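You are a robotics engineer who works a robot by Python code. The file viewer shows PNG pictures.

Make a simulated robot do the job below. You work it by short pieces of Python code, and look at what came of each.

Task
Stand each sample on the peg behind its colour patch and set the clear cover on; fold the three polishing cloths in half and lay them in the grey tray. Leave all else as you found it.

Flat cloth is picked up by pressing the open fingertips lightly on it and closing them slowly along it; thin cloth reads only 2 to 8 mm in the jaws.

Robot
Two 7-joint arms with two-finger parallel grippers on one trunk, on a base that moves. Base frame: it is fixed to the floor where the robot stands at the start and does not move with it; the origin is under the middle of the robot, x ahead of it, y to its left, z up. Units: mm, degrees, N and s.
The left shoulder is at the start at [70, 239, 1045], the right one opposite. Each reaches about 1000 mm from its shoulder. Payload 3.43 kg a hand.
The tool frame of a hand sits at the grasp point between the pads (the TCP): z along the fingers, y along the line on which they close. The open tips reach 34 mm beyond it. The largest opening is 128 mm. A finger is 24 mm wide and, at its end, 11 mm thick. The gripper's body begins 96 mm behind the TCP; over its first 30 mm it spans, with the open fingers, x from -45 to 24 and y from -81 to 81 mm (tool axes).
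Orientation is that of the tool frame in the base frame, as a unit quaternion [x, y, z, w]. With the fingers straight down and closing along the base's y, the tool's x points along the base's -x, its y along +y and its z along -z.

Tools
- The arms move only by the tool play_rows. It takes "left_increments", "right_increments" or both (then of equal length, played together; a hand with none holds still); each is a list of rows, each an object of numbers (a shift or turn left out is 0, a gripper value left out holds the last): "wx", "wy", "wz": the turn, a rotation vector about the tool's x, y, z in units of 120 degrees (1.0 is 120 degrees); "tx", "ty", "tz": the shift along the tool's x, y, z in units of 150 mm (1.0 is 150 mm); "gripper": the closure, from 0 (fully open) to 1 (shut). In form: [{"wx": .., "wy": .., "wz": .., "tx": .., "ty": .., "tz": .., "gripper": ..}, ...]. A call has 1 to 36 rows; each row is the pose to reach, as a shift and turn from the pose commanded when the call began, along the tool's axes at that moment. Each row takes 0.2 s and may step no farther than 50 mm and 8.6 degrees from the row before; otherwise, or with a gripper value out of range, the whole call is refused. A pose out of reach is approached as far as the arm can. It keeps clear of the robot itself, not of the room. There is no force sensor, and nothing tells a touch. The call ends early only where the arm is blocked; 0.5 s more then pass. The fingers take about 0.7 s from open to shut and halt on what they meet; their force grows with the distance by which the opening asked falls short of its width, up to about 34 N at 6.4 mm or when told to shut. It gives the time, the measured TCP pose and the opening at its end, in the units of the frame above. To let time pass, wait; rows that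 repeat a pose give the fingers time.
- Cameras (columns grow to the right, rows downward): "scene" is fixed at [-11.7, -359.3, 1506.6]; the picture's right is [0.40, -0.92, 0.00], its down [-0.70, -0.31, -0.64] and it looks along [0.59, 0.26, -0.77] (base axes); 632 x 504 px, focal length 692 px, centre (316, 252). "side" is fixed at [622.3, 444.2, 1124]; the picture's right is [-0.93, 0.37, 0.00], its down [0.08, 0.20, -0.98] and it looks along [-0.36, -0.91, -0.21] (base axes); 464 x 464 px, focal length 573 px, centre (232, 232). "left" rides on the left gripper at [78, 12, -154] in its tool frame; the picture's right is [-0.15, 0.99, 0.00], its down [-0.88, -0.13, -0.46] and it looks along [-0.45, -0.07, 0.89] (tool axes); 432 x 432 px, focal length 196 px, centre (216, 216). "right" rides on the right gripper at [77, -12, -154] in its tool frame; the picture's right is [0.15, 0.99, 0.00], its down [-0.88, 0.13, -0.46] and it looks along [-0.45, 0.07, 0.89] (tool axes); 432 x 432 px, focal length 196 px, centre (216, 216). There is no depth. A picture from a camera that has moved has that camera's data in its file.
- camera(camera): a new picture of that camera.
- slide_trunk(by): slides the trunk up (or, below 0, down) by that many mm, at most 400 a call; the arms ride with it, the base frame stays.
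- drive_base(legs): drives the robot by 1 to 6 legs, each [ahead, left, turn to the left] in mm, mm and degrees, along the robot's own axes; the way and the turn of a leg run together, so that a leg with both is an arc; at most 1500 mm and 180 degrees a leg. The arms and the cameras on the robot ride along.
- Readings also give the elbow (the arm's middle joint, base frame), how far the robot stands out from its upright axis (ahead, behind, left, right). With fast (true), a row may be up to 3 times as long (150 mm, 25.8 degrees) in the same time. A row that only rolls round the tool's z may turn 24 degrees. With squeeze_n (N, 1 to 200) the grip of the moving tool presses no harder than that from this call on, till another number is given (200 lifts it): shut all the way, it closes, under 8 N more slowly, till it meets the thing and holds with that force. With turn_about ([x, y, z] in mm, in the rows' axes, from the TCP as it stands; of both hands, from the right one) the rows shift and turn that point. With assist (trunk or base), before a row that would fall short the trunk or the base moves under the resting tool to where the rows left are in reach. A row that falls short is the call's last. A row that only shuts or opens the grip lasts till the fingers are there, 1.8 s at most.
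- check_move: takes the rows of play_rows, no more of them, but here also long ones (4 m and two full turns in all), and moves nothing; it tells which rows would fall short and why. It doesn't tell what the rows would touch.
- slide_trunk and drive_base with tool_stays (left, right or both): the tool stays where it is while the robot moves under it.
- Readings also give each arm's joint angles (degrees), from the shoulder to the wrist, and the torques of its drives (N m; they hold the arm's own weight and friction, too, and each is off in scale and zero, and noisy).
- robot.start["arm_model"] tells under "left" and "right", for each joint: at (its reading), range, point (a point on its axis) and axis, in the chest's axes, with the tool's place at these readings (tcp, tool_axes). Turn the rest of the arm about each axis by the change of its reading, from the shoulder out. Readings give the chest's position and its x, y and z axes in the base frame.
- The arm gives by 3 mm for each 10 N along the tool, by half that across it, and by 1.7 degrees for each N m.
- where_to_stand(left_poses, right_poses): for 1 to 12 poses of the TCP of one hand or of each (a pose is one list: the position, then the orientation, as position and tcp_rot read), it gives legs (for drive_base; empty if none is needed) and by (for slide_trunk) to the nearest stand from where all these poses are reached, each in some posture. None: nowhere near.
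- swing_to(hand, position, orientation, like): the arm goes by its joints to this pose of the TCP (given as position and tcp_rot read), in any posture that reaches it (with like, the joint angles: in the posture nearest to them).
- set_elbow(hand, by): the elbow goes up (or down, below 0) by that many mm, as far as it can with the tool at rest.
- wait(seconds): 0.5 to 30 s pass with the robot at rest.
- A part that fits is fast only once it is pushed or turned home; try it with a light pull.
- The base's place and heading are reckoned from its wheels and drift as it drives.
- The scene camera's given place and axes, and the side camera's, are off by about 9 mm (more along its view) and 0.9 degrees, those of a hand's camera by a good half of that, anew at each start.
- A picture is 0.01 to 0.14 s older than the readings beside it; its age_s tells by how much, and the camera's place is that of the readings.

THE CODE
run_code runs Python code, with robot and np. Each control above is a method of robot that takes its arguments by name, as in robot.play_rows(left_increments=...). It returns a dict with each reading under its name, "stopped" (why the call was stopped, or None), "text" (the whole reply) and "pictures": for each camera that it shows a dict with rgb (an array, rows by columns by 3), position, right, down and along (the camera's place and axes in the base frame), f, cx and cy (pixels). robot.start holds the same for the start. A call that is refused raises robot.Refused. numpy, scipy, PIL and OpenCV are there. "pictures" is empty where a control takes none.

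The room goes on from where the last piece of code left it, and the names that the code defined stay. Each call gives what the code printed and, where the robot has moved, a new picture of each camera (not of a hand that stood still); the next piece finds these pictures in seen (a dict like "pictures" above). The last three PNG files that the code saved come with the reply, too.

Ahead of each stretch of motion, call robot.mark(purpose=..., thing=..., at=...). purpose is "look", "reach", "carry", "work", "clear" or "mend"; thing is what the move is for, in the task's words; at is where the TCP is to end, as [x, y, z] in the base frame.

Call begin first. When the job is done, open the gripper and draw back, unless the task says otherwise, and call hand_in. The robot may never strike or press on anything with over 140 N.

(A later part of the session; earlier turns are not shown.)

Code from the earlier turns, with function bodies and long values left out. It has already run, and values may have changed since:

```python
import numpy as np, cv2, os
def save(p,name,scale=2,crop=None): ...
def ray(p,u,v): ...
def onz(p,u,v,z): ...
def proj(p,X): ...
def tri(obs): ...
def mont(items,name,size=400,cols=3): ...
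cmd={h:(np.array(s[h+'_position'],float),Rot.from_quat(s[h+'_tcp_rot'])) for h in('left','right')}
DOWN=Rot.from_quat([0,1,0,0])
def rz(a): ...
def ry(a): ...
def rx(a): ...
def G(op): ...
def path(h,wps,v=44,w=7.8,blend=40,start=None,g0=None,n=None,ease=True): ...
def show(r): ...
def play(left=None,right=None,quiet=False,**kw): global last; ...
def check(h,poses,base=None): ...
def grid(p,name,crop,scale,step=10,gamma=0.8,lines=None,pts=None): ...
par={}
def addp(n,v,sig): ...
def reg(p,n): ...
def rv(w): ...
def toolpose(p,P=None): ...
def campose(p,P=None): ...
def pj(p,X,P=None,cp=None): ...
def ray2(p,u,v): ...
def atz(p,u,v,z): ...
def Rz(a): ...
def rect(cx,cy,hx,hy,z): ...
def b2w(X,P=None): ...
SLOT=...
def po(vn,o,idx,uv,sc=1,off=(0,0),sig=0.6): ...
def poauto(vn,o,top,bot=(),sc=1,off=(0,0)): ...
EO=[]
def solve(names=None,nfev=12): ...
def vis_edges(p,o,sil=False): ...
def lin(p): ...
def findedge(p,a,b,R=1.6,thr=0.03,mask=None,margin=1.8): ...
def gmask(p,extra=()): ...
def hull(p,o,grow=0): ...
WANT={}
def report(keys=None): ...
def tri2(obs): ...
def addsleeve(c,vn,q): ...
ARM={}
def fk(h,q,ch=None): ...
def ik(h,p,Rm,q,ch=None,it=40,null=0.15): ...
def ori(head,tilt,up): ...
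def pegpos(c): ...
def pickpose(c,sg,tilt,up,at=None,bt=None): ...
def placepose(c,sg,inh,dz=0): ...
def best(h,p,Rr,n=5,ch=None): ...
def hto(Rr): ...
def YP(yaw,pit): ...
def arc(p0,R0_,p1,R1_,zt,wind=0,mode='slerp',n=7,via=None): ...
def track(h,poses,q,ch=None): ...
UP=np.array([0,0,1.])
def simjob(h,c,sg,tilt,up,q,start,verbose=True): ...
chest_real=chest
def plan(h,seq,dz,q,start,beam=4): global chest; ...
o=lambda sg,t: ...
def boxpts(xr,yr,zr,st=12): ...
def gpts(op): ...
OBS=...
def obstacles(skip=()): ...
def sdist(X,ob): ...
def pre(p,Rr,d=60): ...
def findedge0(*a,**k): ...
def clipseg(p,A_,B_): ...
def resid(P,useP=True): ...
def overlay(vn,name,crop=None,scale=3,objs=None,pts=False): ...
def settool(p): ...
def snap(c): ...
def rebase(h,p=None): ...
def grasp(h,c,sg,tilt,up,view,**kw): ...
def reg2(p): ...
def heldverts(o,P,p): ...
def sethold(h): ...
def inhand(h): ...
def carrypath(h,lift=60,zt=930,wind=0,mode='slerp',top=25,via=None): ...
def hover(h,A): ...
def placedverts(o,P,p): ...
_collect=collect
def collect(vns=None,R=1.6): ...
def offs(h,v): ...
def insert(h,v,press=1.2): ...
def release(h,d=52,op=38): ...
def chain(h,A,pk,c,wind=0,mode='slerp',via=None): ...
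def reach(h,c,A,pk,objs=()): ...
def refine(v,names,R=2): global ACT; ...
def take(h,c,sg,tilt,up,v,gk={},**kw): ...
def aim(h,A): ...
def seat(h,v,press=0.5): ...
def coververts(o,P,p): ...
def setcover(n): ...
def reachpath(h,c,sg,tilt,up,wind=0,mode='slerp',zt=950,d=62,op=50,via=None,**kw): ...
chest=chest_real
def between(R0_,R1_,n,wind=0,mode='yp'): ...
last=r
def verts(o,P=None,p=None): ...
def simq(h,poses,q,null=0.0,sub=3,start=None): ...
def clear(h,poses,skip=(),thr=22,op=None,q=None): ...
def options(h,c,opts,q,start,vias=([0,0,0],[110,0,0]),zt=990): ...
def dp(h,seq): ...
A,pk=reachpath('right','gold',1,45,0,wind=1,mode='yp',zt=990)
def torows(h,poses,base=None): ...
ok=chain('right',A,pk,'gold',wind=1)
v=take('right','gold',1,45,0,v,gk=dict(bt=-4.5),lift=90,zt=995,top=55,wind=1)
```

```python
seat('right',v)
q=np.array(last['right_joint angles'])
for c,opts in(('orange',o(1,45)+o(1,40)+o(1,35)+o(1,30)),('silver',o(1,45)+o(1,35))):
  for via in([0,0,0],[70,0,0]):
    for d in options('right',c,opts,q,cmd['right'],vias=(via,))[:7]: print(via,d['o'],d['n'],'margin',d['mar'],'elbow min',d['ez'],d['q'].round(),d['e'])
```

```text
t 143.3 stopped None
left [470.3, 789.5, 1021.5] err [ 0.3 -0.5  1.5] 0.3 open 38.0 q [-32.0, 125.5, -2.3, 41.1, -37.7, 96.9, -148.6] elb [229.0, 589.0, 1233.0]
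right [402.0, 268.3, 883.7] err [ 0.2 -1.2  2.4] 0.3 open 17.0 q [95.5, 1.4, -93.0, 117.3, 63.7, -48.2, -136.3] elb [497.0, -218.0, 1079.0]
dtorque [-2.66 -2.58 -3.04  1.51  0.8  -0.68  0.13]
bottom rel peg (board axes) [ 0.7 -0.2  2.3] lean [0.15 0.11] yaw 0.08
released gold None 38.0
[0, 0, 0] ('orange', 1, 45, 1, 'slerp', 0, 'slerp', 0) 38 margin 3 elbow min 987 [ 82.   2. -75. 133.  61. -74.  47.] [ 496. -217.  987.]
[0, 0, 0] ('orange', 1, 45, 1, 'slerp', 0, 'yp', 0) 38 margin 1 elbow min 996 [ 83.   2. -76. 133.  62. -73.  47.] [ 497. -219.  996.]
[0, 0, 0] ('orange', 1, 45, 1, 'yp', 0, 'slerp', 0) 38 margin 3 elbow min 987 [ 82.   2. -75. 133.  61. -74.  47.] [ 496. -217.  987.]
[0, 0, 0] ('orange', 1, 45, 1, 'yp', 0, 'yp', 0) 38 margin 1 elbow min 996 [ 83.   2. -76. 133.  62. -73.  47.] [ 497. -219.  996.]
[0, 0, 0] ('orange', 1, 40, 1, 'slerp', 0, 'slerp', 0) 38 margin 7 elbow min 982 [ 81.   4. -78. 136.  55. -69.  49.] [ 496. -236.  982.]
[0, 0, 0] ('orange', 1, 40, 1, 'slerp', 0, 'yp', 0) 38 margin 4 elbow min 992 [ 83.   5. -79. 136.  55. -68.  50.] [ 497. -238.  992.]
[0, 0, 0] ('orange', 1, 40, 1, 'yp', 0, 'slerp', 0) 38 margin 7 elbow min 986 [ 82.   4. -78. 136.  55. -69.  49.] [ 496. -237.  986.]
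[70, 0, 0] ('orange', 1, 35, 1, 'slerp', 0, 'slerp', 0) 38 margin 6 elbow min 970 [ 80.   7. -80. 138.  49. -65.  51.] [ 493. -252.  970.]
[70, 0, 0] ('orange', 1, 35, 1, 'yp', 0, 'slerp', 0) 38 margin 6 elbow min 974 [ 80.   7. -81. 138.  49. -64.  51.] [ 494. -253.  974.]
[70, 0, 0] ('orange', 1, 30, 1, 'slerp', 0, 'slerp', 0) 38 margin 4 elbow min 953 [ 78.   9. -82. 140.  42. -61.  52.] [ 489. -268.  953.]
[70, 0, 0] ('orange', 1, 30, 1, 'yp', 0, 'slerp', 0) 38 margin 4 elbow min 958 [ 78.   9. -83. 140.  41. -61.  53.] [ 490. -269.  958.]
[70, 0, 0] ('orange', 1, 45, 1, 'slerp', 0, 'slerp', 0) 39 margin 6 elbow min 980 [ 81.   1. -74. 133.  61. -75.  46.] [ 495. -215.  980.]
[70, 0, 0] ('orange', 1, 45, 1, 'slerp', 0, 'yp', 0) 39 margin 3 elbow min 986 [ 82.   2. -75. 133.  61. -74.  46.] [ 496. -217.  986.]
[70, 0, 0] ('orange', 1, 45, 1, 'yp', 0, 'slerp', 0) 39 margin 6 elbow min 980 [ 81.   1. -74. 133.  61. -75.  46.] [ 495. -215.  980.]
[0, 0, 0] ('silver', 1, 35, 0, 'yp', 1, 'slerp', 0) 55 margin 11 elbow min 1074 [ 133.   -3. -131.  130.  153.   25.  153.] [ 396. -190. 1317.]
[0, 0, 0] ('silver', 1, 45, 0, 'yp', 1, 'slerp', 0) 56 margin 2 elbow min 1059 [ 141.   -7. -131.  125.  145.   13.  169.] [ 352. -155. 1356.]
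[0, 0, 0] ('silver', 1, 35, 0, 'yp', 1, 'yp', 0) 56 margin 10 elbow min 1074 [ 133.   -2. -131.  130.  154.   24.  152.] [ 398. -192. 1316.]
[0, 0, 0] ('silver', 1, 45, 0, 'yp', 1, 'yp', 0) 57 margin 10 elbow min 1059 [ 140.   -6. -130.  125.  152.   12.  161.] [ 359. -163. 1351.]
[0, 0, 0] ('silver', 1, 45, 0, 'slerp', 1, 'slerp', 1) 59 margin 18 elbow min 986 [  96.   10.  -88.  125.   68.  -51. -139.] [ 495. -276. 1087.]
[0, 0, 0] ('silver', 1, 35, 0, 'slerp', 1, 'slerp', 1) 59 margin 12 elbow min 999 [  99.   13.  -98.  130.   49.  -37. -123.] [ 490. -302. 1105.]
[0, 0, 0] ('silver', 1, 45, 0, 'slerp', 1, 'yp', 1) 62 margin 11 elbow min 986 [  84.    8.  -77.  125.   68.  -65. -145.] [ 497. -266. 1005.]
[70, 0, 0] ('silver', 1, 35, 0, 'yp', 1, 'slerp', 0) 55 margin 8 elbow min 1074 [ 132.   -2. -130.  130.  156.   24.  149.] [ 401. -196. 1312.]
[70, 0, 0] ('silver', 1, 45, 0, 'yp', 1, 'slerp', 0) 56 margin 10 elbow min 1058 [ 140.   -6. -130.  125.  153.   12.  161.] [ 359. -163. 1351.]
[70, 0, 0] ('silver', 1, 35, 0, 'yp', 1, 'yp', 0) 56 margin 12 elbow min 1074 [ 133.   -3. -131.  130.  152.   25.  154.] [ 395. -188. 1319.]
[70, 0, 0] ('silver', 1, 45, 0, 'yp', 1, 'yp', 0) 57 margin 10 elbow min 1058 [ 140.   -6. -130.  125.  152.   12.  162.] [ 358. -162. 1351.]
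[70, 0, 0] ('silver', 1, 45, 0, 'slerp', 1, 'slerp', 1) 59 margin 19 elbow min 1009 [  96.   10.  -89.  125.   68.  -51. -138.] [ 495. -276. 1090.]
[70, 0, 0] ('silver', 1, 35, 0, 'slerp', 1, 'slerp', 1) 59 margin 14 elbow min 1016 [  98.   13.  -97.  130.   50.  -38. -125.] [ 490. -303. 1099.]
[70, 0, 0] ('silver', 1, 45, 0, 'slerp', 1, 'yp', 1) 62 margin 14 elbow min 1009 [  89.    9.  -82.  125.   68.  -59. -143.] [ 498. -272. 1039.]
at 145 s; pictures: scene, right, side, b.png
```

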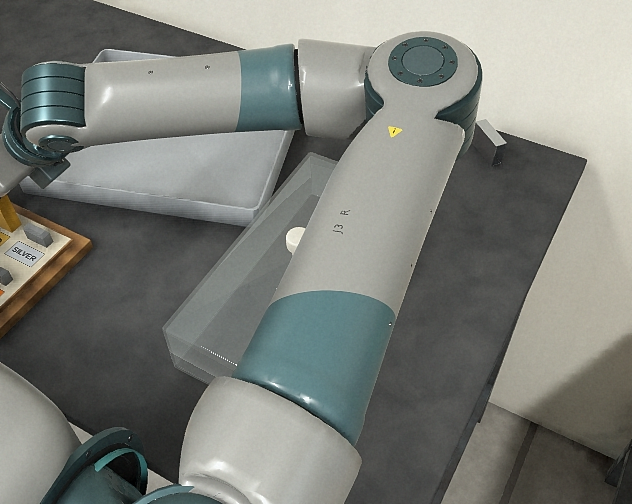

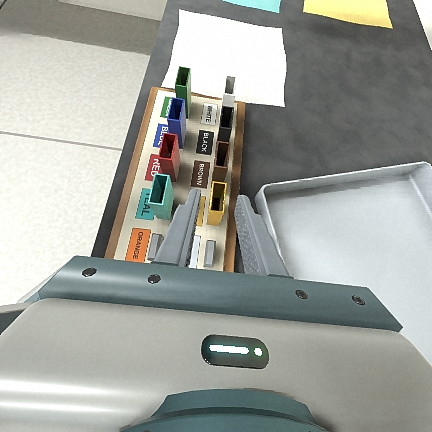

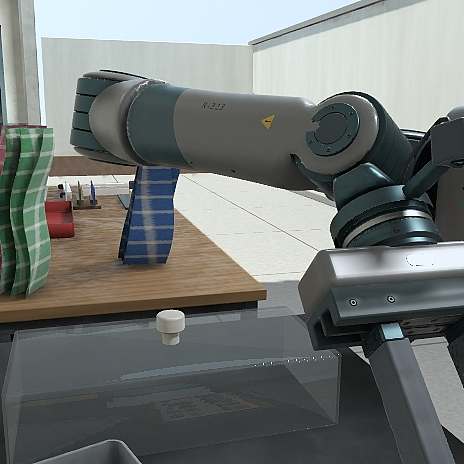

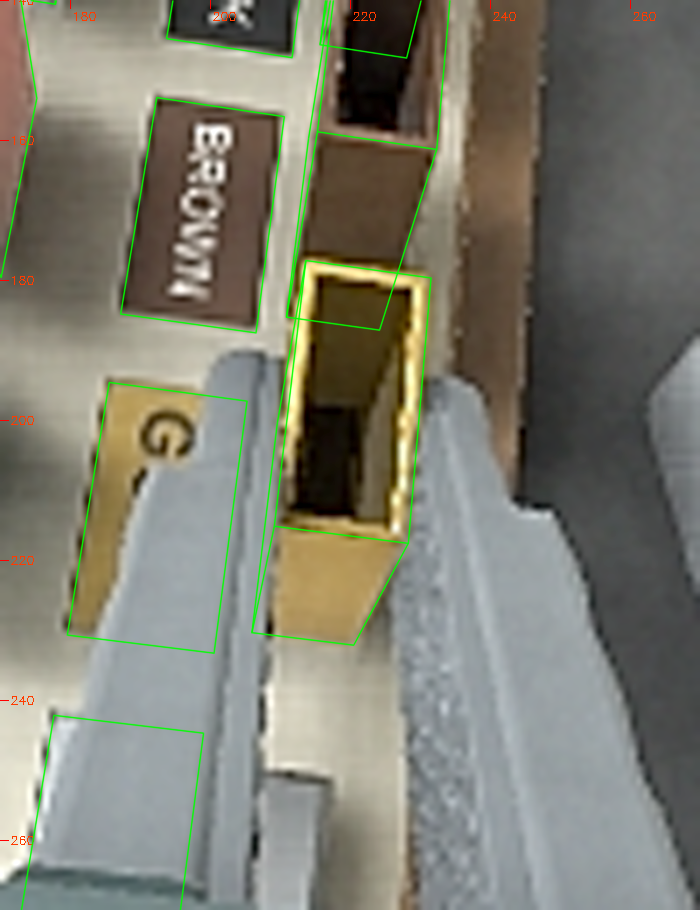

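```python
t_,Rm_=chest_real()
def withtrunk(dz):
    global chest
    chest=(lambda r=None:(t_+[0,0,dz],Rm_)) if dz is not None else chest_real
lo,hi=ARM['right']['lim'].T
def summ(tag,o_):
    Q=np.array([x[0] for x in o_]);kn=min(sdist(np.r_[np.linspace(x[2][1],x[2][3],12),np.linspace(x[2][3],x[2][5],12)],OBS[k]) for x in o_ for k in('knob','cover'))
    print('  ',tag,len(o_),'err',round(max(x[1] for x in o_)),'margin',round(np.minimum(Q-lo,hi-Q).min()),'axis-cover',round(kn),o_[-1][0].round(),o_[-1][2][3].round())
for dz in(0,70,110):
    print('dz',dz);withtrunk(0)
    p,Rr,inh=pickpose('orange',1,42,1);A=path('right',arc(*cmd['right'],pre(p,Rr),Rr,985));o1=simq('right',A+[(p,Rr,None)],q);summ('reach orange',o1)
    withtrunk(dz);pp,Rp=placepose('orange',1,inh);ps=p+max(dz,60)*UP
    B=path('right',arc(ps,Rr,pp+88*UP,Rp,985)+[(pp,Rp,None),(pre(pp,Rp,52),Rp,None)],start=(ps,Rr));o2=simq('right',B,o1[-1][0]);summ('place orange',o2)
    for m1 in('slerp','yp'):
      p,Rr,inh=pickpose('silver',1,42,0);A=path('right',arc(B[-1][0],B[-1][1],pre(p,Rr),Rr,985,0,m1),start=B[-1][:2]);o3=simq('right',A+[(p,Rr,None)],o2[-1][0]);summ('reach silver '+m1,o3)
    pp,Rp=placepose('silver',1,inh)
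    for w in(0,1):
      C=path('right',[(p+70*UP,Rr,None)]+arc(p+70*UP,Rr,pp+88*UP,Rp,990,w)+[(pp,Rp,None),(pre(pp,Rp,52),Rp,None)],start=(p,Rr));o4=simq('right',C,o3[-1][0]);summ('place silver w%d'%w,o4)
withtrunk(None)
```

```text
dz 0
   reach orange 21 err 0 margin 11 axis-cover 151 [  96.    5. -106.   65.   66. -100.  -60.] [ 498. -245. 1075.]
   place orange 18 err 0 margin 5 axis-cover 85 [ 82.   5. -74. 138.  61. -73.  48.] [ 496. -244.  987.]
   reach silver slerp 19 err 0 margin 6 axis-cover 124 [ 72.  45. -62.  76.  88. -62. -20.] [ 383. -518.  957.]
   reach silver yp 19 err 0 margin 6 axis-cover 124 [ 72.  45. -62.  76.  88. -62. -20.] [ 383. -518.  957.]
   place silver w0 26 err 99 margin 0 axis-cover -34 [  40.  -22.  -33.  130.   46. -115.  172.] [344. -62. 759.]
   place silver w1 33 err 0 margin 15 axis-cover 137 [  92.   14.  -83.  129.   67.  -55. -140.] [ 494. -305. 1056.]
dz 70
   reach orange 21 err 0 margin 11 axis-cover 151 [  96.    5. -106.   65.   66. -100.  -60.] [ 498. -245. 1075.]
   place orange 18 err 0 margin 6 axis-cover 83 [ 70.   6. -78. 138.  51. -74.  43.] [ 477. -251.  973.]
   reach silver slerp 19 err 0 margin 5 axis-cover 120 [ 67.  44. -63.  75.  87. -56. -24.] [ 376. -514.  996.]
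   reach silver yp 19 err 0 margin 5 axis-cover 120 [ 67.  44. -63.  75.  87. -56. -24.] [ 376. -514.  997.]
   place silver w0 26 err 41 margin 0 axis-cover -39 [  31.  -16.  -37.  130.   42. -115.  172.] [301. -99. 775.]
   place silver w1 33 err 0 margin 14 axis-cover 159 [  88.   14.  -93.  130.   56.  -49. -137.] [ 494. -307. 1097.]
dz 110
   reach orange 21 err 0 margin 11 axis-cover 151 [  96.    5. -106.   65.   66. -100.  -60.] [ 498. -245. 1075.]
   place orange 18 err 0 margin 7 axis-cover 87 [ 64.   8. -81. 137.  45. -74.  39.] [ 459. -260.  970.]
   reach silver slerp 19 err 0 margin 5 axis-cover 123 [ 64.  43. -64.  72.  88. -52. -26.] [ 374. -509. 1020.]
   reach silver yp 19 err 0 margin 5 axis-cover 123 [ 64.  44. -64.  72.  88. -52. -26.] [ 374. -509. 1021.]
   place silver w0 26 err 28 margin 0 axis-cover -23 [  29.  -10.  -41.  129.   42. -107.  172.] [ 292. -140.  796.]
   place silver w1 33 err 0 margin 15 axis-cover 169 [  87.   14.  -98.  129.   49.  -46. -134.] [ 493. -305. 1122.]
at 145 s; pictures: none, as the robot has not moved
```

```python
A,pk=reachpath('right','orange',1,42,1,zt=985)
assert chain('right',A,pk,'orange',via=[40,0,0])
v=reach('right','orange',A,pk,['s:silver'])
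refine(v,['s:orange']);overlay(v['id'],'a.png',(110,90,320,260),5,objs=['s:orange','s:silver'])
```

```text
clearances 23 rows {'fing/table': (7, 22), 'fing/s:orange': (16, 22)} end q [  96.    5. -106.   65.   66. -100.  -60.] elbow [ 498. -245. 1075.] ik err 0.0
every row is in reach
t 149.5 stopped None
left [470.3, 789.8, 1021.3] err [ 0.3 -0.2  1.3] 0.3 open 38.0 q [-31.7, 125.4, -2.4, 41.3, -37.8, 96.7, -148.5] elb [228.0, 590.0, 1234.0]
right [767.9, -102.3, 897.9] err [ 0.2 -0.6  0.1] 0.2 open 50.0 q [101.0, 4.2, -104.7, 66.7, 69.3, -103.9, -60.4] elb [493.0, -239.0, 1115.0]
s:orange [ 791.6 -145.6  -61.2] change [0.1 0.1 0.4]
v [-0.41  0.42 -0.57  0.06 -0.    0.02] edges 113
at 150 s; pictures: scene, right, side, a.png
```

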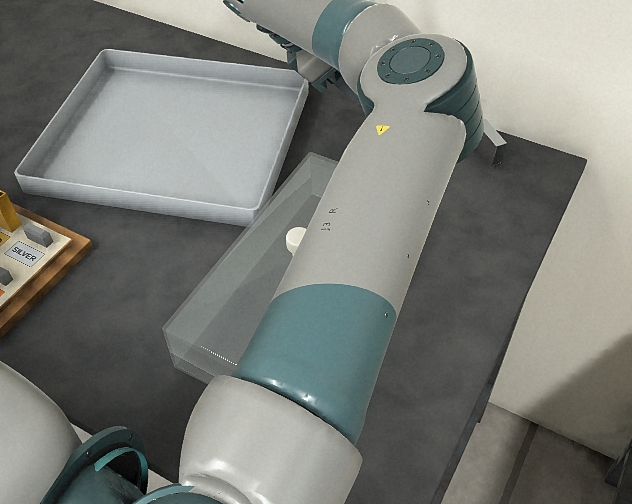

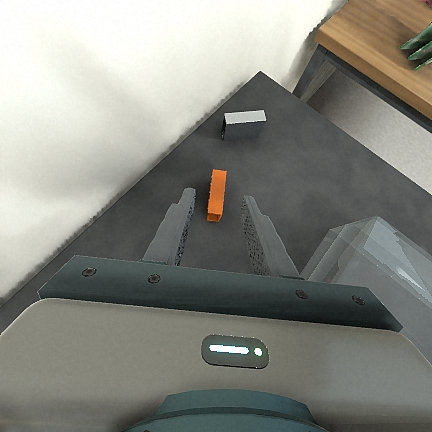

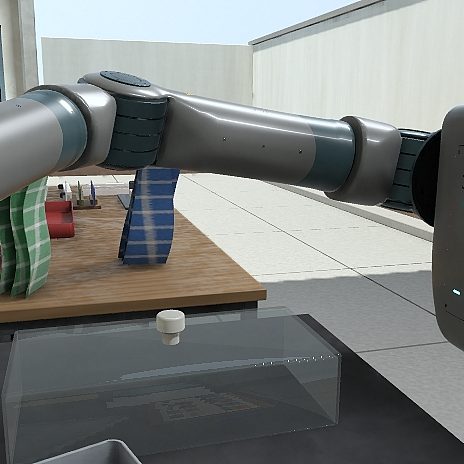

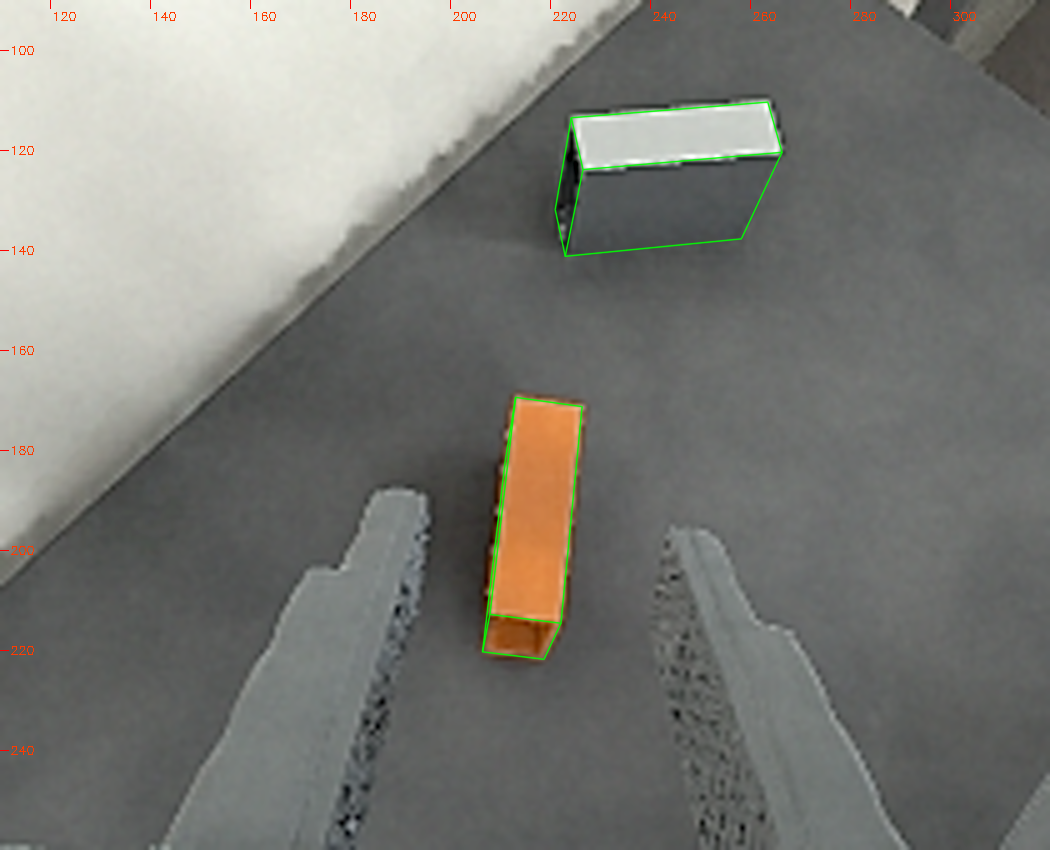

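```python
v=take('right','orange',1,42,1,v,gk=dict(bt=-4.5),lift=70,zt=965,top=40,via=[20,0,0])
pp,Rp=placepose('orange',1,inhand('right'));clear('right',[(pp+z*UP,Rp,1.) for z in(20,10,0)],thr=45,skip=['peg:orange','plate','wood','table'])
```

```text
t 152.8 stopped None
left [470.3, 789.6, 1021.5] err [ 0.3 -0.4  1.5] 0.3 open 38.0 q [-31.8, 125.4, -2.3, 41.2, -37.8, 96.8, -148.6] elb [228.0, 589.0, 1233.0]
right [778.9, -120.9, 840.7] err [ 0.3  0.8 -0.2] 0.4 open 17.2 q [96.8, 5.4, -107.0, 65.8, 66.9, -99.6, -59.6] elb [498.0, -248.0, 1082.0]
in hand [ 6.4  0.4 33.7] planned [ 6.7  0.  34. ]
clearances 17 rows {'held/peg:orange': (11, 16), 'held/s:teal': (22, 16)} end q [ 81.   3. -76. 135.  58. -72.  47.] elbow [ 496. -227.  980.] ik err 0.0
every row is in reach
t 156.8 stopped None
left [470.3, 789.7, 1021.4] err [ 0.3 -0.3  1.4] 0.3 open 38.0 q [-31.9, 125.4, -2.3, 41.2, -37.7, 96.8, -148.5] elb [228.0, 589.0, 1234.0]
right [322.1, 211.6, 915.4] err [-2.6 -1.   1.8] 0.4 open 17.0 q [88.0, 4.1, -81.9, 135.6, 57.0, -64.8, 53.3] elb [500.0, -238.0, 1031.0]
v [-0.43 -1.87 -0.62 -0.05 -0.02 -0.07] edges 289
bottom rel peg (board axes) [-2.8 -2.3 34.4] lean [-0.08  0.2 ] yaw 0.16
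clearances 3 rows {'held/s:teal': (22, 2), 'fing/s:teal': (29, 0), 'arm/knob': (31, 2)} end q [ 84.   5. -86. 135.  52. -64.  52.] elbow [ 497. -239. 1001.] ik err 0.0
at 157 s; pictures: scene, right, side, a.png
```

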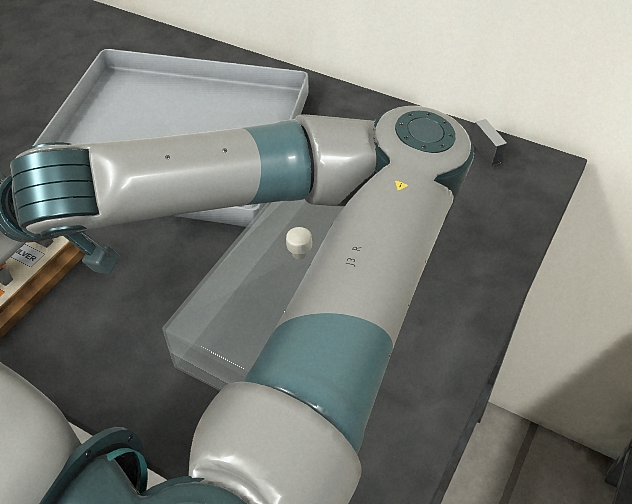

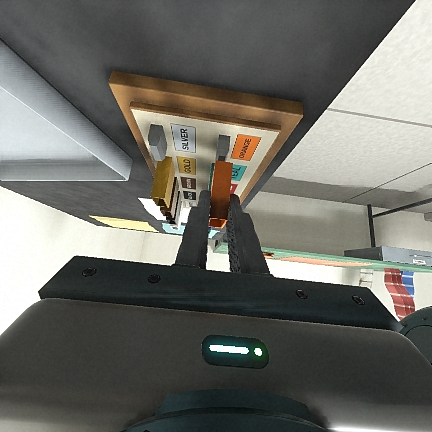

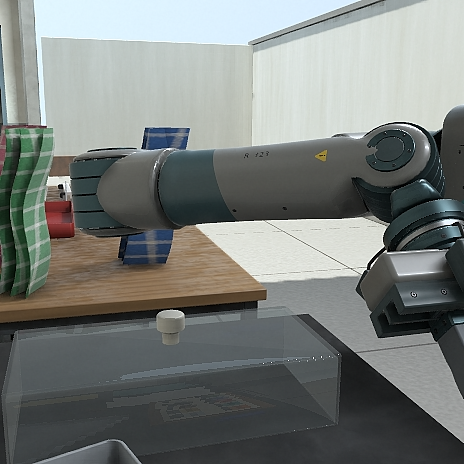

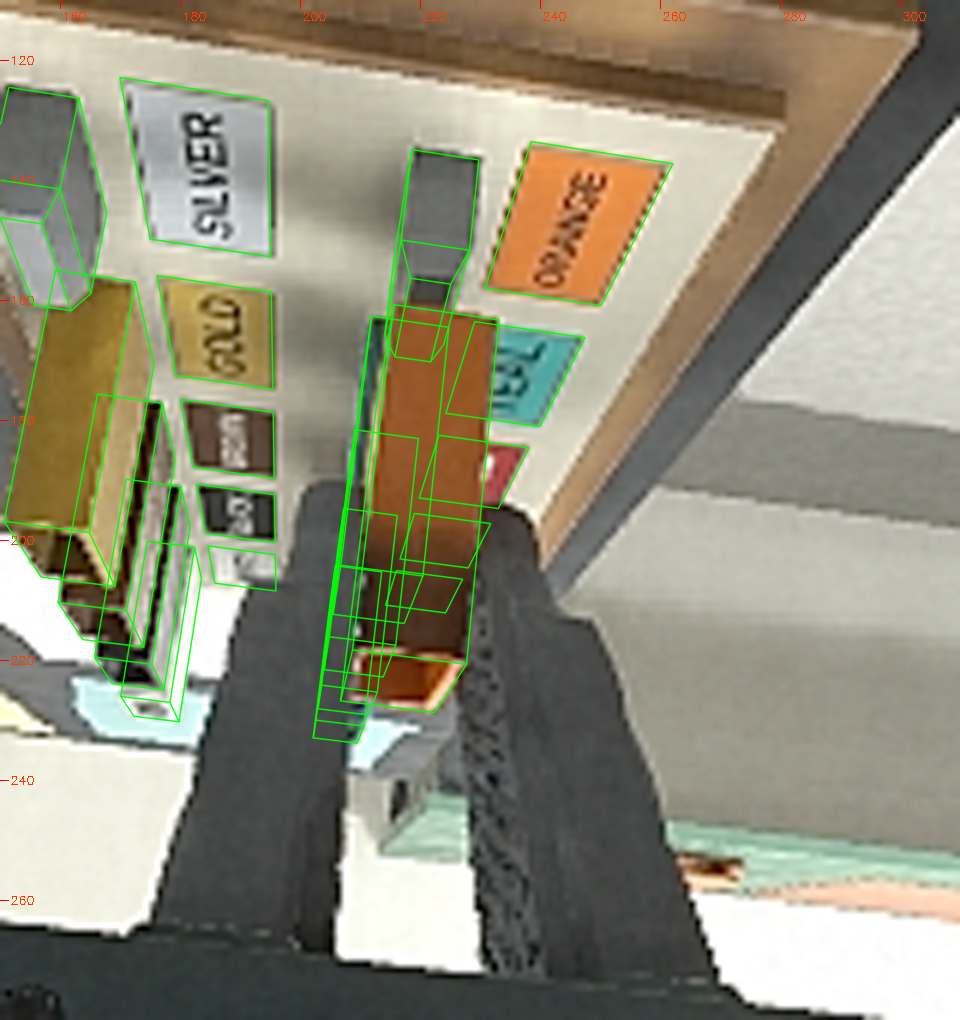

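```python
par['v_'+v['id']][1]=-1.4
seat('right',v,press=0)
q=np.array(last['right_joint angles'])
for via in([0,0,0],[60,0,0]):
    for d in options('right','silver',o(1,45)+o(1,40),q,cmd['right'],vias=(via,))[:5]: print(via,d['o'],d['n'],'margin',d['mar'],'elbow min',d['ez'],d['q'].round(),d['e'])
A,pk=reachpath('right','silver',1,42,0,zt=990)
ok=chain('right',A,pk,'silver',wind=1,via=[40,0,0])
```

```text
t 158.4 stopped None
left [470.1, 789.7, 1021.4] err [ 0.1 -0.3  1.4] 0.3 open 38.0 q [-32.0, 125.4, -2.3, 41.2, -37.7, 96.8, -148.6] elb [229.0, 589.0, 1233.0]
right [325.3, 212.9, 881.8] err [ 0.1 -1.1  0.6] 0.3 open 17.0 q [84.1, 4.5, -85.4, 135.3, 52.1, -64.1, 52.2] elb [498.0, -241.0, 999.0]
dtorque [-0.36  0.08 -0.85  0.41 -0.05 -0.31 -0.04]
bottom rel peg (board axes) [-0.  -0.2  0.7] lean [-0.12  0.25] yaw 0.21
released orange None 38.0
[0, 0, 0] ('silver', 1, 45, 0, 'slerp', 0, 'slerp', 1) 49 margin 6 elbow min 984 [  96.   10.  -88.  125.   68.  -52. -139.] [ 495. -276. 1086.]
[0, 0, 0] ('silver', 1, 45, 0, 'yp', 0, 'slerp', 1) 49 margin 6 elbow min 984 [  96.   10.  -88.  125.   68.  -52. -139.] [ 495. -276. 1086.]
[0, 0, 0] ('silver', 1, 40, 0, 'slerp', 0, 'slerp', 1) 49 margin 7 elbow min 996 [  99.   12.  -94.  128.   60.  -43. -132.] [ 492. -291. 1103.]
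[0, 0, 0] ('silver', 1, 40, 0, 'yp', 0, 'slerp', 1) 49 margin 7 elbow min 996 [  99.   12.  -94.  128.   60.  -43. -132.] [ 492. -291. 1103.]
[0, 0, 0] ('silver', 1, 45, 0, 'slerp', 0, 'yp', 1) 52 margin 6 elbow min 984 [  84.    8.  -77.  125.   68.  -65. -145.] [ 497. -266. 1003.]
[60, 0, 0] ('silver', 1, 45, 0, 'slerp', 0, 'slerp', 1) 49 margin 7 elbow min 986 [  93.   10.  -85.  125.   68.  -55. -140.] [ 497. -275. 1066.]
[60, 0, 0] ('silver', 1, 45, 0, 'yp', 0, 'slerp', 1) 49 margin 7 elbow min 986 [  93.   10.  -86.  125.   68.  -55. -140.] [ 497. -275. 1066.]
[60, 0, 0] ('silver', 1, 40, 0, 'slerp', 0, 'slerp', 1) 49 margin 7 elbow min 998 [  95.   12.  -90.  128.   61.  -47. -135.] [ 494. -292. 1077.]
[60, 0, 0] ('silver', 1, 40, 0, 'yp', 0, 'slerp', 1) 49 margin 7 elbow min 998 [  95.   12.  -90.  128.   61.  -47. -135.] [ 494. -292. 1078.]
[60, 0, 0] ('silver', 1, 45, 0, 'slerp', 0, 'yp', 1) 52 margin 7 elbow min 986 [  85.    9.  -78.  125.   68.  -64. -145.] [ 497. -268. 1012.]
clearances 21 rows {'fing/table': (7, 20), 'fing/s:silver': (16, 20)} end q [ 79.  47. -74.  76.  95. -55. -21.] elbow [ 382. -526.  990.] ik err 0.0
every row is in reach
at 160 s; pictures: scene, right, side, b.png
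```

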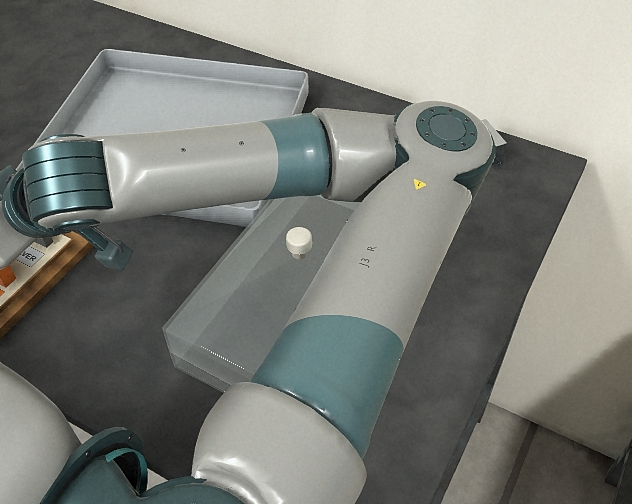

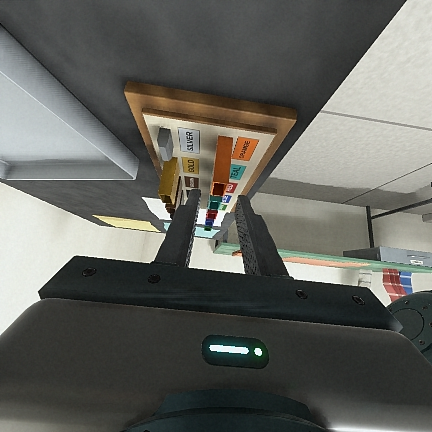

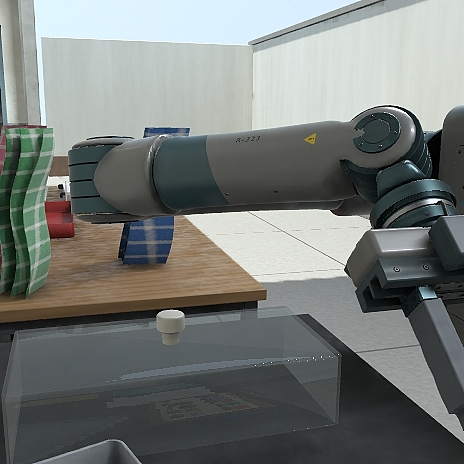

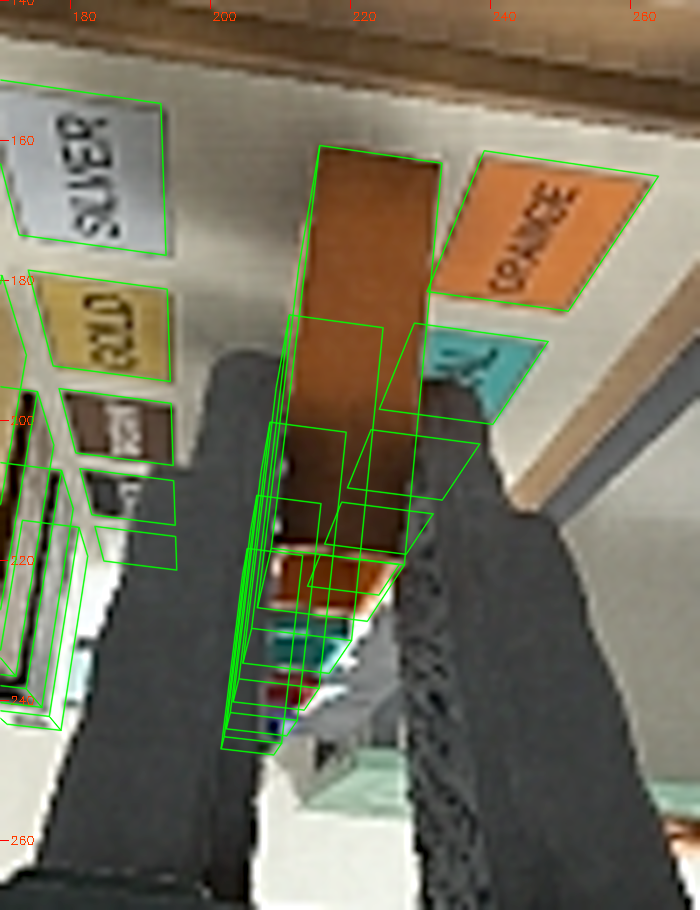

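```python
v=reach('right','silver',A,pk,[])
refine(v,['s:silver']);overlay(v['id'],'a.png',(130,110,310,260),6,objs=['s:silver'])
```

```text
t 164.1 stopped None
left [470.0, 789.4, 1021.4] err [ 0.  -0.6  1.4] 0.3 open 38.0 q [-32.2, 125.3, -2.2, 40.8, -37.7, 96.9, -148.8] elb [229.0, 590.0, 1232.0]
right [789.1, -302.0, 897.6] err [-0.1 -1.1 -0.2] 0.2 open 50.0 q [82.8, 49.9, -72.3, 80.3, 95.6, -60.7, -18.2] elb [369.0, -547.0, 1014.0]
s:silver [ 824.6 -265.6   45. ] change [0.  0.  0.1]
v [-0.17 -1.01 -0.54 -0.11 -0.02 -0.01] edges 57
at 164 s; pictures: scene, right, side, a.png
```

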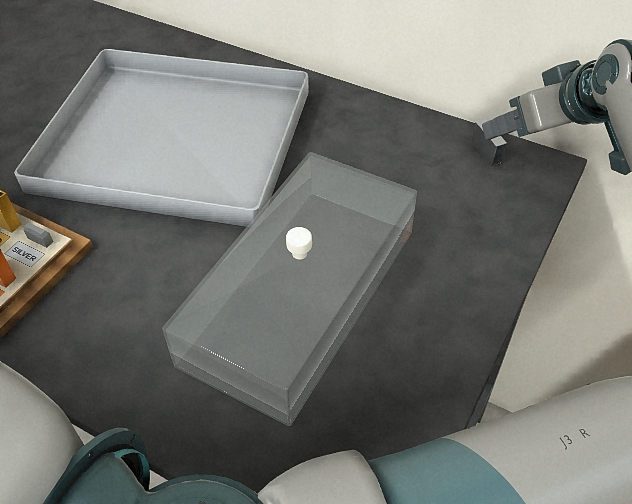

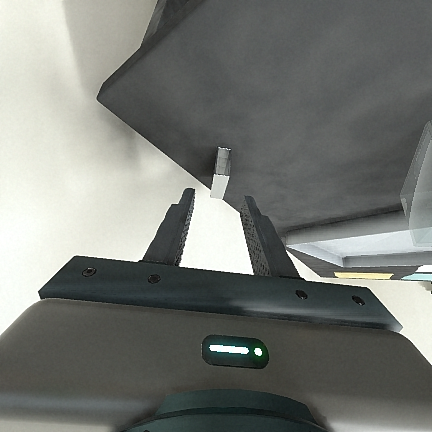

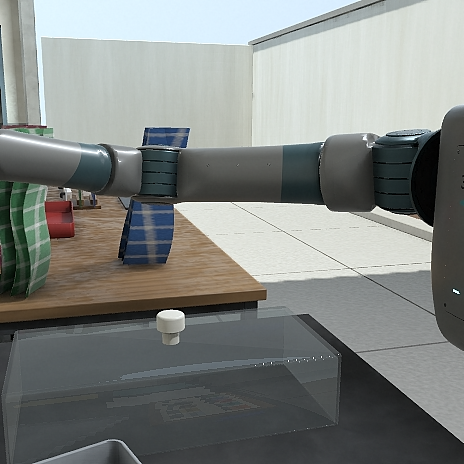

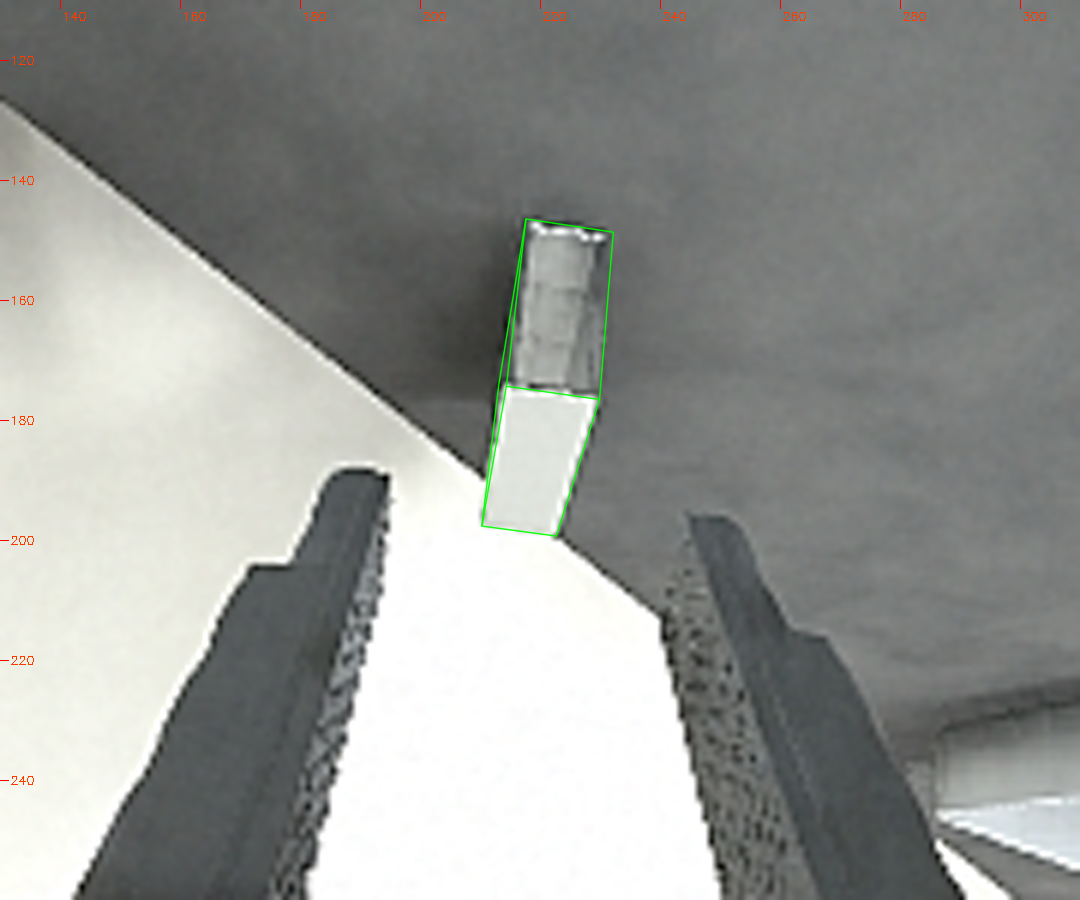

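```python
OBS['wall']=([1005,87,1200],-5.3,[100,2000,900])
v=take('right','silver',1,42,0,v,gk=dict(bt=-4.5),lift=70,zt=990,top=45,wind=1)
```

```text
t 167.5 stopped None
left [470.0, 789.5, 1021.4] err [ 0.  -0.5  1.4] 0.3 open 38.0 q [-32.2, 125.3, -2.2, 40.8, -37.6, 96.9, -148.8] elb [229.0, 590.0, 1232.0]
right [805.3, -284.9, 841.4] err [ 0.1 -0.7  0.5] 0.3 open 17.2 q [79.3, 47.2, -74.7, 77.8, 93.9, -55.0, -19.1] elb [380.0, -532.0, 991.0]
in hand [-6.3  0.7 34.1] planned [-6.7  0.  34. ]
clearances 31 rows {'held/peg:silver': (11, 30), 'held/wall': (20, 0), 'held/table': (22, 0), 'held/s:gold': (22, 30)} end q [  97.   11.  -92.  127.   64.  -47. -135.] elbow [ 494. -286. 1095.] ik err 0.0
every row is in reach
t 174.3 stopped None
left [470.2, 789.6, 1021.6] err [ 0.2 -0.4  1.6] 0.3 open 38.0 q [-31.9, 125.2, -1.8, 41.3, -38.2, 96.8, -148.4] elb [228.0, 590.0, 1233.0]
right [394.8, 204.7, 913.8] err [-0.9 -0.6  0.1] 0.2 open 17.0 q [97.4, 10.8, -91.3, 127.4, 63.3, -47.2, -134.0] elb [493.0, -288.0, 1095.0]
v [ 0.13 -1.47  0.08 -0.01  0.05  0.01] edges 260
bottom rel peg (board axes) [-0.5 -1.3 33.4] lean [-0.11 -0.11] yaw -0.07
at 174 s; pictures: scene, right, side, a.png
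```

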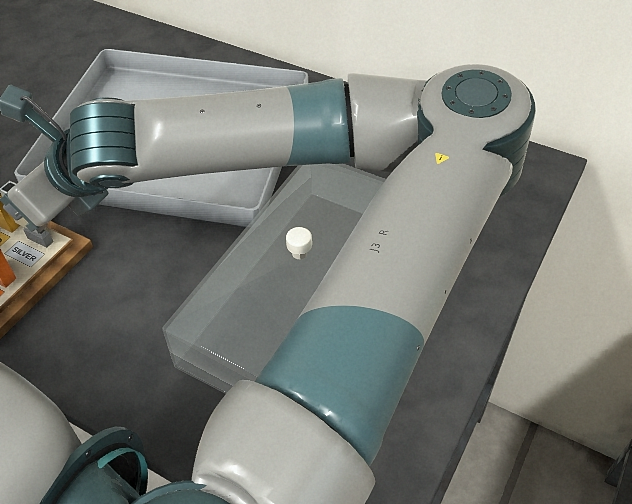

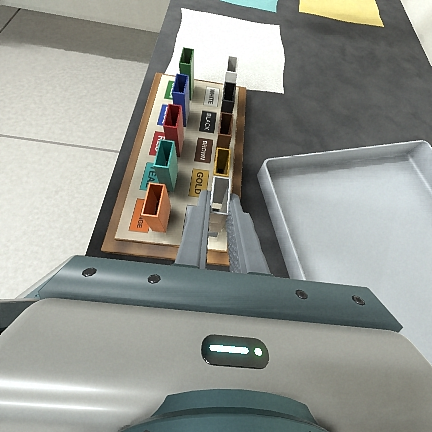

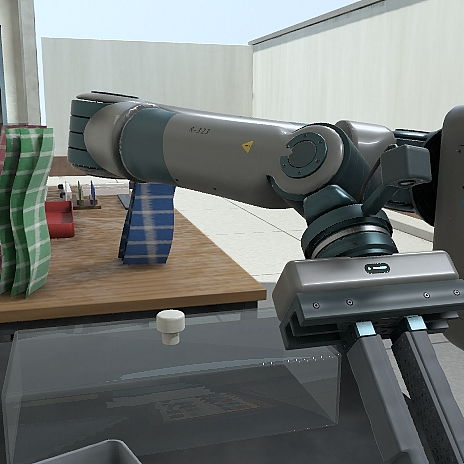

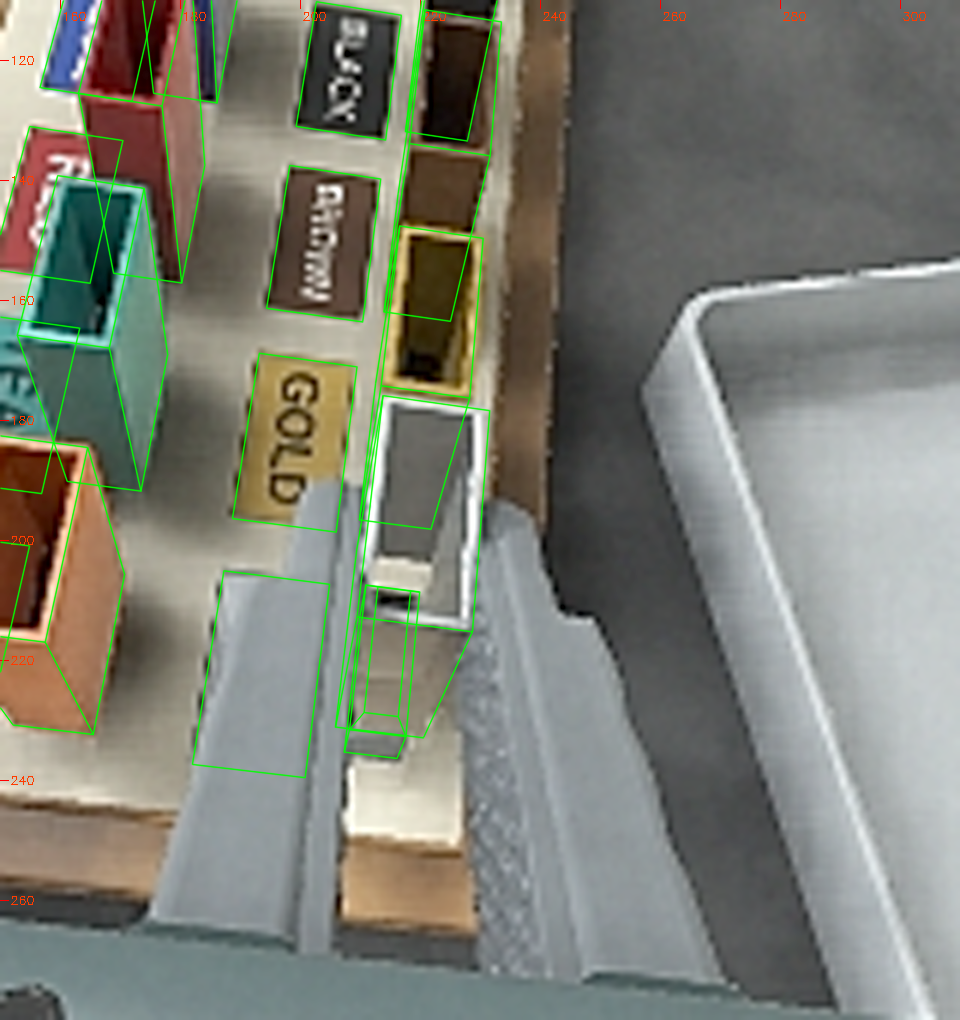

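```python
seat('right',v,press=-0.3)
VA=reg2(snap('right'));WANT[VA['id']]=(['wood','plate']+['patch:'+k for k in SLOT]+['p:'+k for k in SLOT],[]);refine(VA,[])
_collect([VA['id']]);sd=solve(['p:'+k for k in SLOT],nfev=5);report(['p:'+k for k in SLOT])
EO[:]=[e for e in EO if e[1][:2]!='p:']
overlay(VA['id'],'a.png',(80,30,290,280),5,objs=['p:'+k for k in SLOT])
q=np.array(last['right_joint angles']);cv=par['cv:1'];b=par['board'];K=np.array([cv[0],cv[1],919.]);B_=np.array([b[0],b[1],934.])
for camdir in(-5,85,175,-95):
  for rot in(89.6,-90.4):
    R0_=rz(camdir+180)*DOWN;R1_=rz(rot)*R0_
    A=path('right',arc(*cmd['right'],K+60*UP,R0_,1000,via=[40,0,0])+[(K,R0_,None)]);o1=simq('right',A,q)
    B=path('right',[(K+100*UP,R0_,None)]+arc(K+100*UP,R0_,B_+90*UP,R1_,0,via=[40,0,0])+[(B_,R1_,None)],start=(K,R0_));o2=simq('right',B,o1[-1][0])
    print(camdir,rot);summ('reach',o1);summ('carry',o2)
```

```text
t 176.1 stopped None
left [470.2, 789.6, 1021.4] err [ 0.2 -0.4  1.4] 0.3 open 38.0 q [-31.9, 125.2, -1.8, 41.2, -38.2, 96.9, -148.4] elb [228.0, 590.0, 1233.0]
right [395.5, 205.6, 881.1] err [-0.1 -1.1  0.2] 0.3 open 17.0 q [93.9, 10.5, -93.7, 127.3, 58.3, -47.2, -133.3] elb [496.0, -285.0, 1068.0]
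dtorque [ 0.14 -0.85 -0.03  0.35 -0.12  0.21 -0.13]
bottom rel peg (board axes) [ 0.3 -0.7  0.7] lean [-0.17 -0.23] yaw -0.11
released silver None 38.0
v [-0.02 -1.74  0.1   0.02  0.04 -0.01] edges 292
p:orange [-0.05  0.37  0.02] [0.24 0.43 0.93]
p:teal [ 0.14  0.55 -0.71] [0.23 0.67 0.92]
p:red [-0.54  1.32 -1.26] [0.22 0.82 0.79]
p:blue [ 0.24  1.14 -0.17] [0.22 0.91 0.7 ]
p:green [-0.31  1.25 -0.31] [0.19 0.95 0.6 ]
p:silver [ 0.33  1.04 -2.7 ] [0.13 0.49 1.11]
p:gold [ 0.39  1.18 -1.61] [0.15 0.8  1.05]
p:brown [ 0.09  0.54 -1.07] [0.13 0.88 0.86]
p:black [ 0.55  1.15 -0.66] [0.12 0.93 0.71]
p:white [ 1.16  1.04 -0.75] [0.19 0.97 0.65]
-5 89.6
   reach 16 err 0 margin 15 axis-cover 206 [ 117.   34. -104.  123.  110.  -79.  -91.] [ 405. -448. 1207.]
   carry 17 err 127 margin 0 axis-cover 246 [ 116.  -23.  -91.   71.  115.  -84. -164.] [ 415.  -37. 1205.]
-5 -90.4
   reach 16 err 0 margin 15 axis-cover 206 [ 117.   34. -104.  123.  110.  -79.  -91.] [ 405. -448. 1207.]
   carry 18 err 130 margin 0 axis-cover 257 [121. -23. -97.  71. 123. -78.  13.] [ 398.  -37. 1237.]
85 89.6
   reach 11 err 18 margin 0 axis-cover 209 [  88.   32.  -68.  123.  101. -108. -172.] [ 448. -440. 1045.]
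   carry 17 err 591 margin 0 axis-cover 172 [  96.  -23.  -73.   71.   91. -105. -172.] [ 449.  -39. 1090.]
85 -90.4
   reach 11 err 18 margin 0 axis-cover 209 [  88.   32.  -68.  123.  101. -108. -172.] [ 448. -440. 1045.]
   carry 18 err 127 margin 0 axis-cover 223 [115. -23. -90.  71. 114. -84. -74.] [ 417.  -37. 1201.]
175 89.6
   reach 16 err 653 margin 0 axis-cover 78 [  74.   10.  -42.  100.  111. -115. -172.] [ 486. -288.  947.]
   carry 17 err 975 margin 0 axis-cover 119 [113. -23. -89.  71. 113. -86.  17.] [ 420.  -37. 1194.]
175 -90.4
   reach 16 err 653 margin 0 axis-cover 78 [  74.   10.  -42.  100.  111. -115. -172.] [ 486. -288.  947.]
   carry 18 err 635 margin 0 axis-cover 119 [ 113.  -23.  -89.   71.  112.  -86. -163.] [ 421.  -37. 1192.]
-95 89.6
   reach 26 err 0 margin 11 axis-cover 195 [108.  35. -93. 123. 107. -88.   2.] [ 421. -455. 1157.]
   carry 17 err 127 margin 0 axis-cover 241 [114. -23. -90.  71. 114. -85. -74.] [ 418.  -37. 1199.]
-95 -90.4
   reach 26 err 0 margin 11 axis-cover 195 [108.  35. -93. 123. 107. -88.   2.] [ 421. -455. 1157.]
   carry 18 err 128 margin 0 axis-cover 254 [120. -23. -95.  71. 121. -80. 104.] [ 404.  -37. 1227.]
at 178 s; pictures: scene, right, side, b.png, a.png
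```

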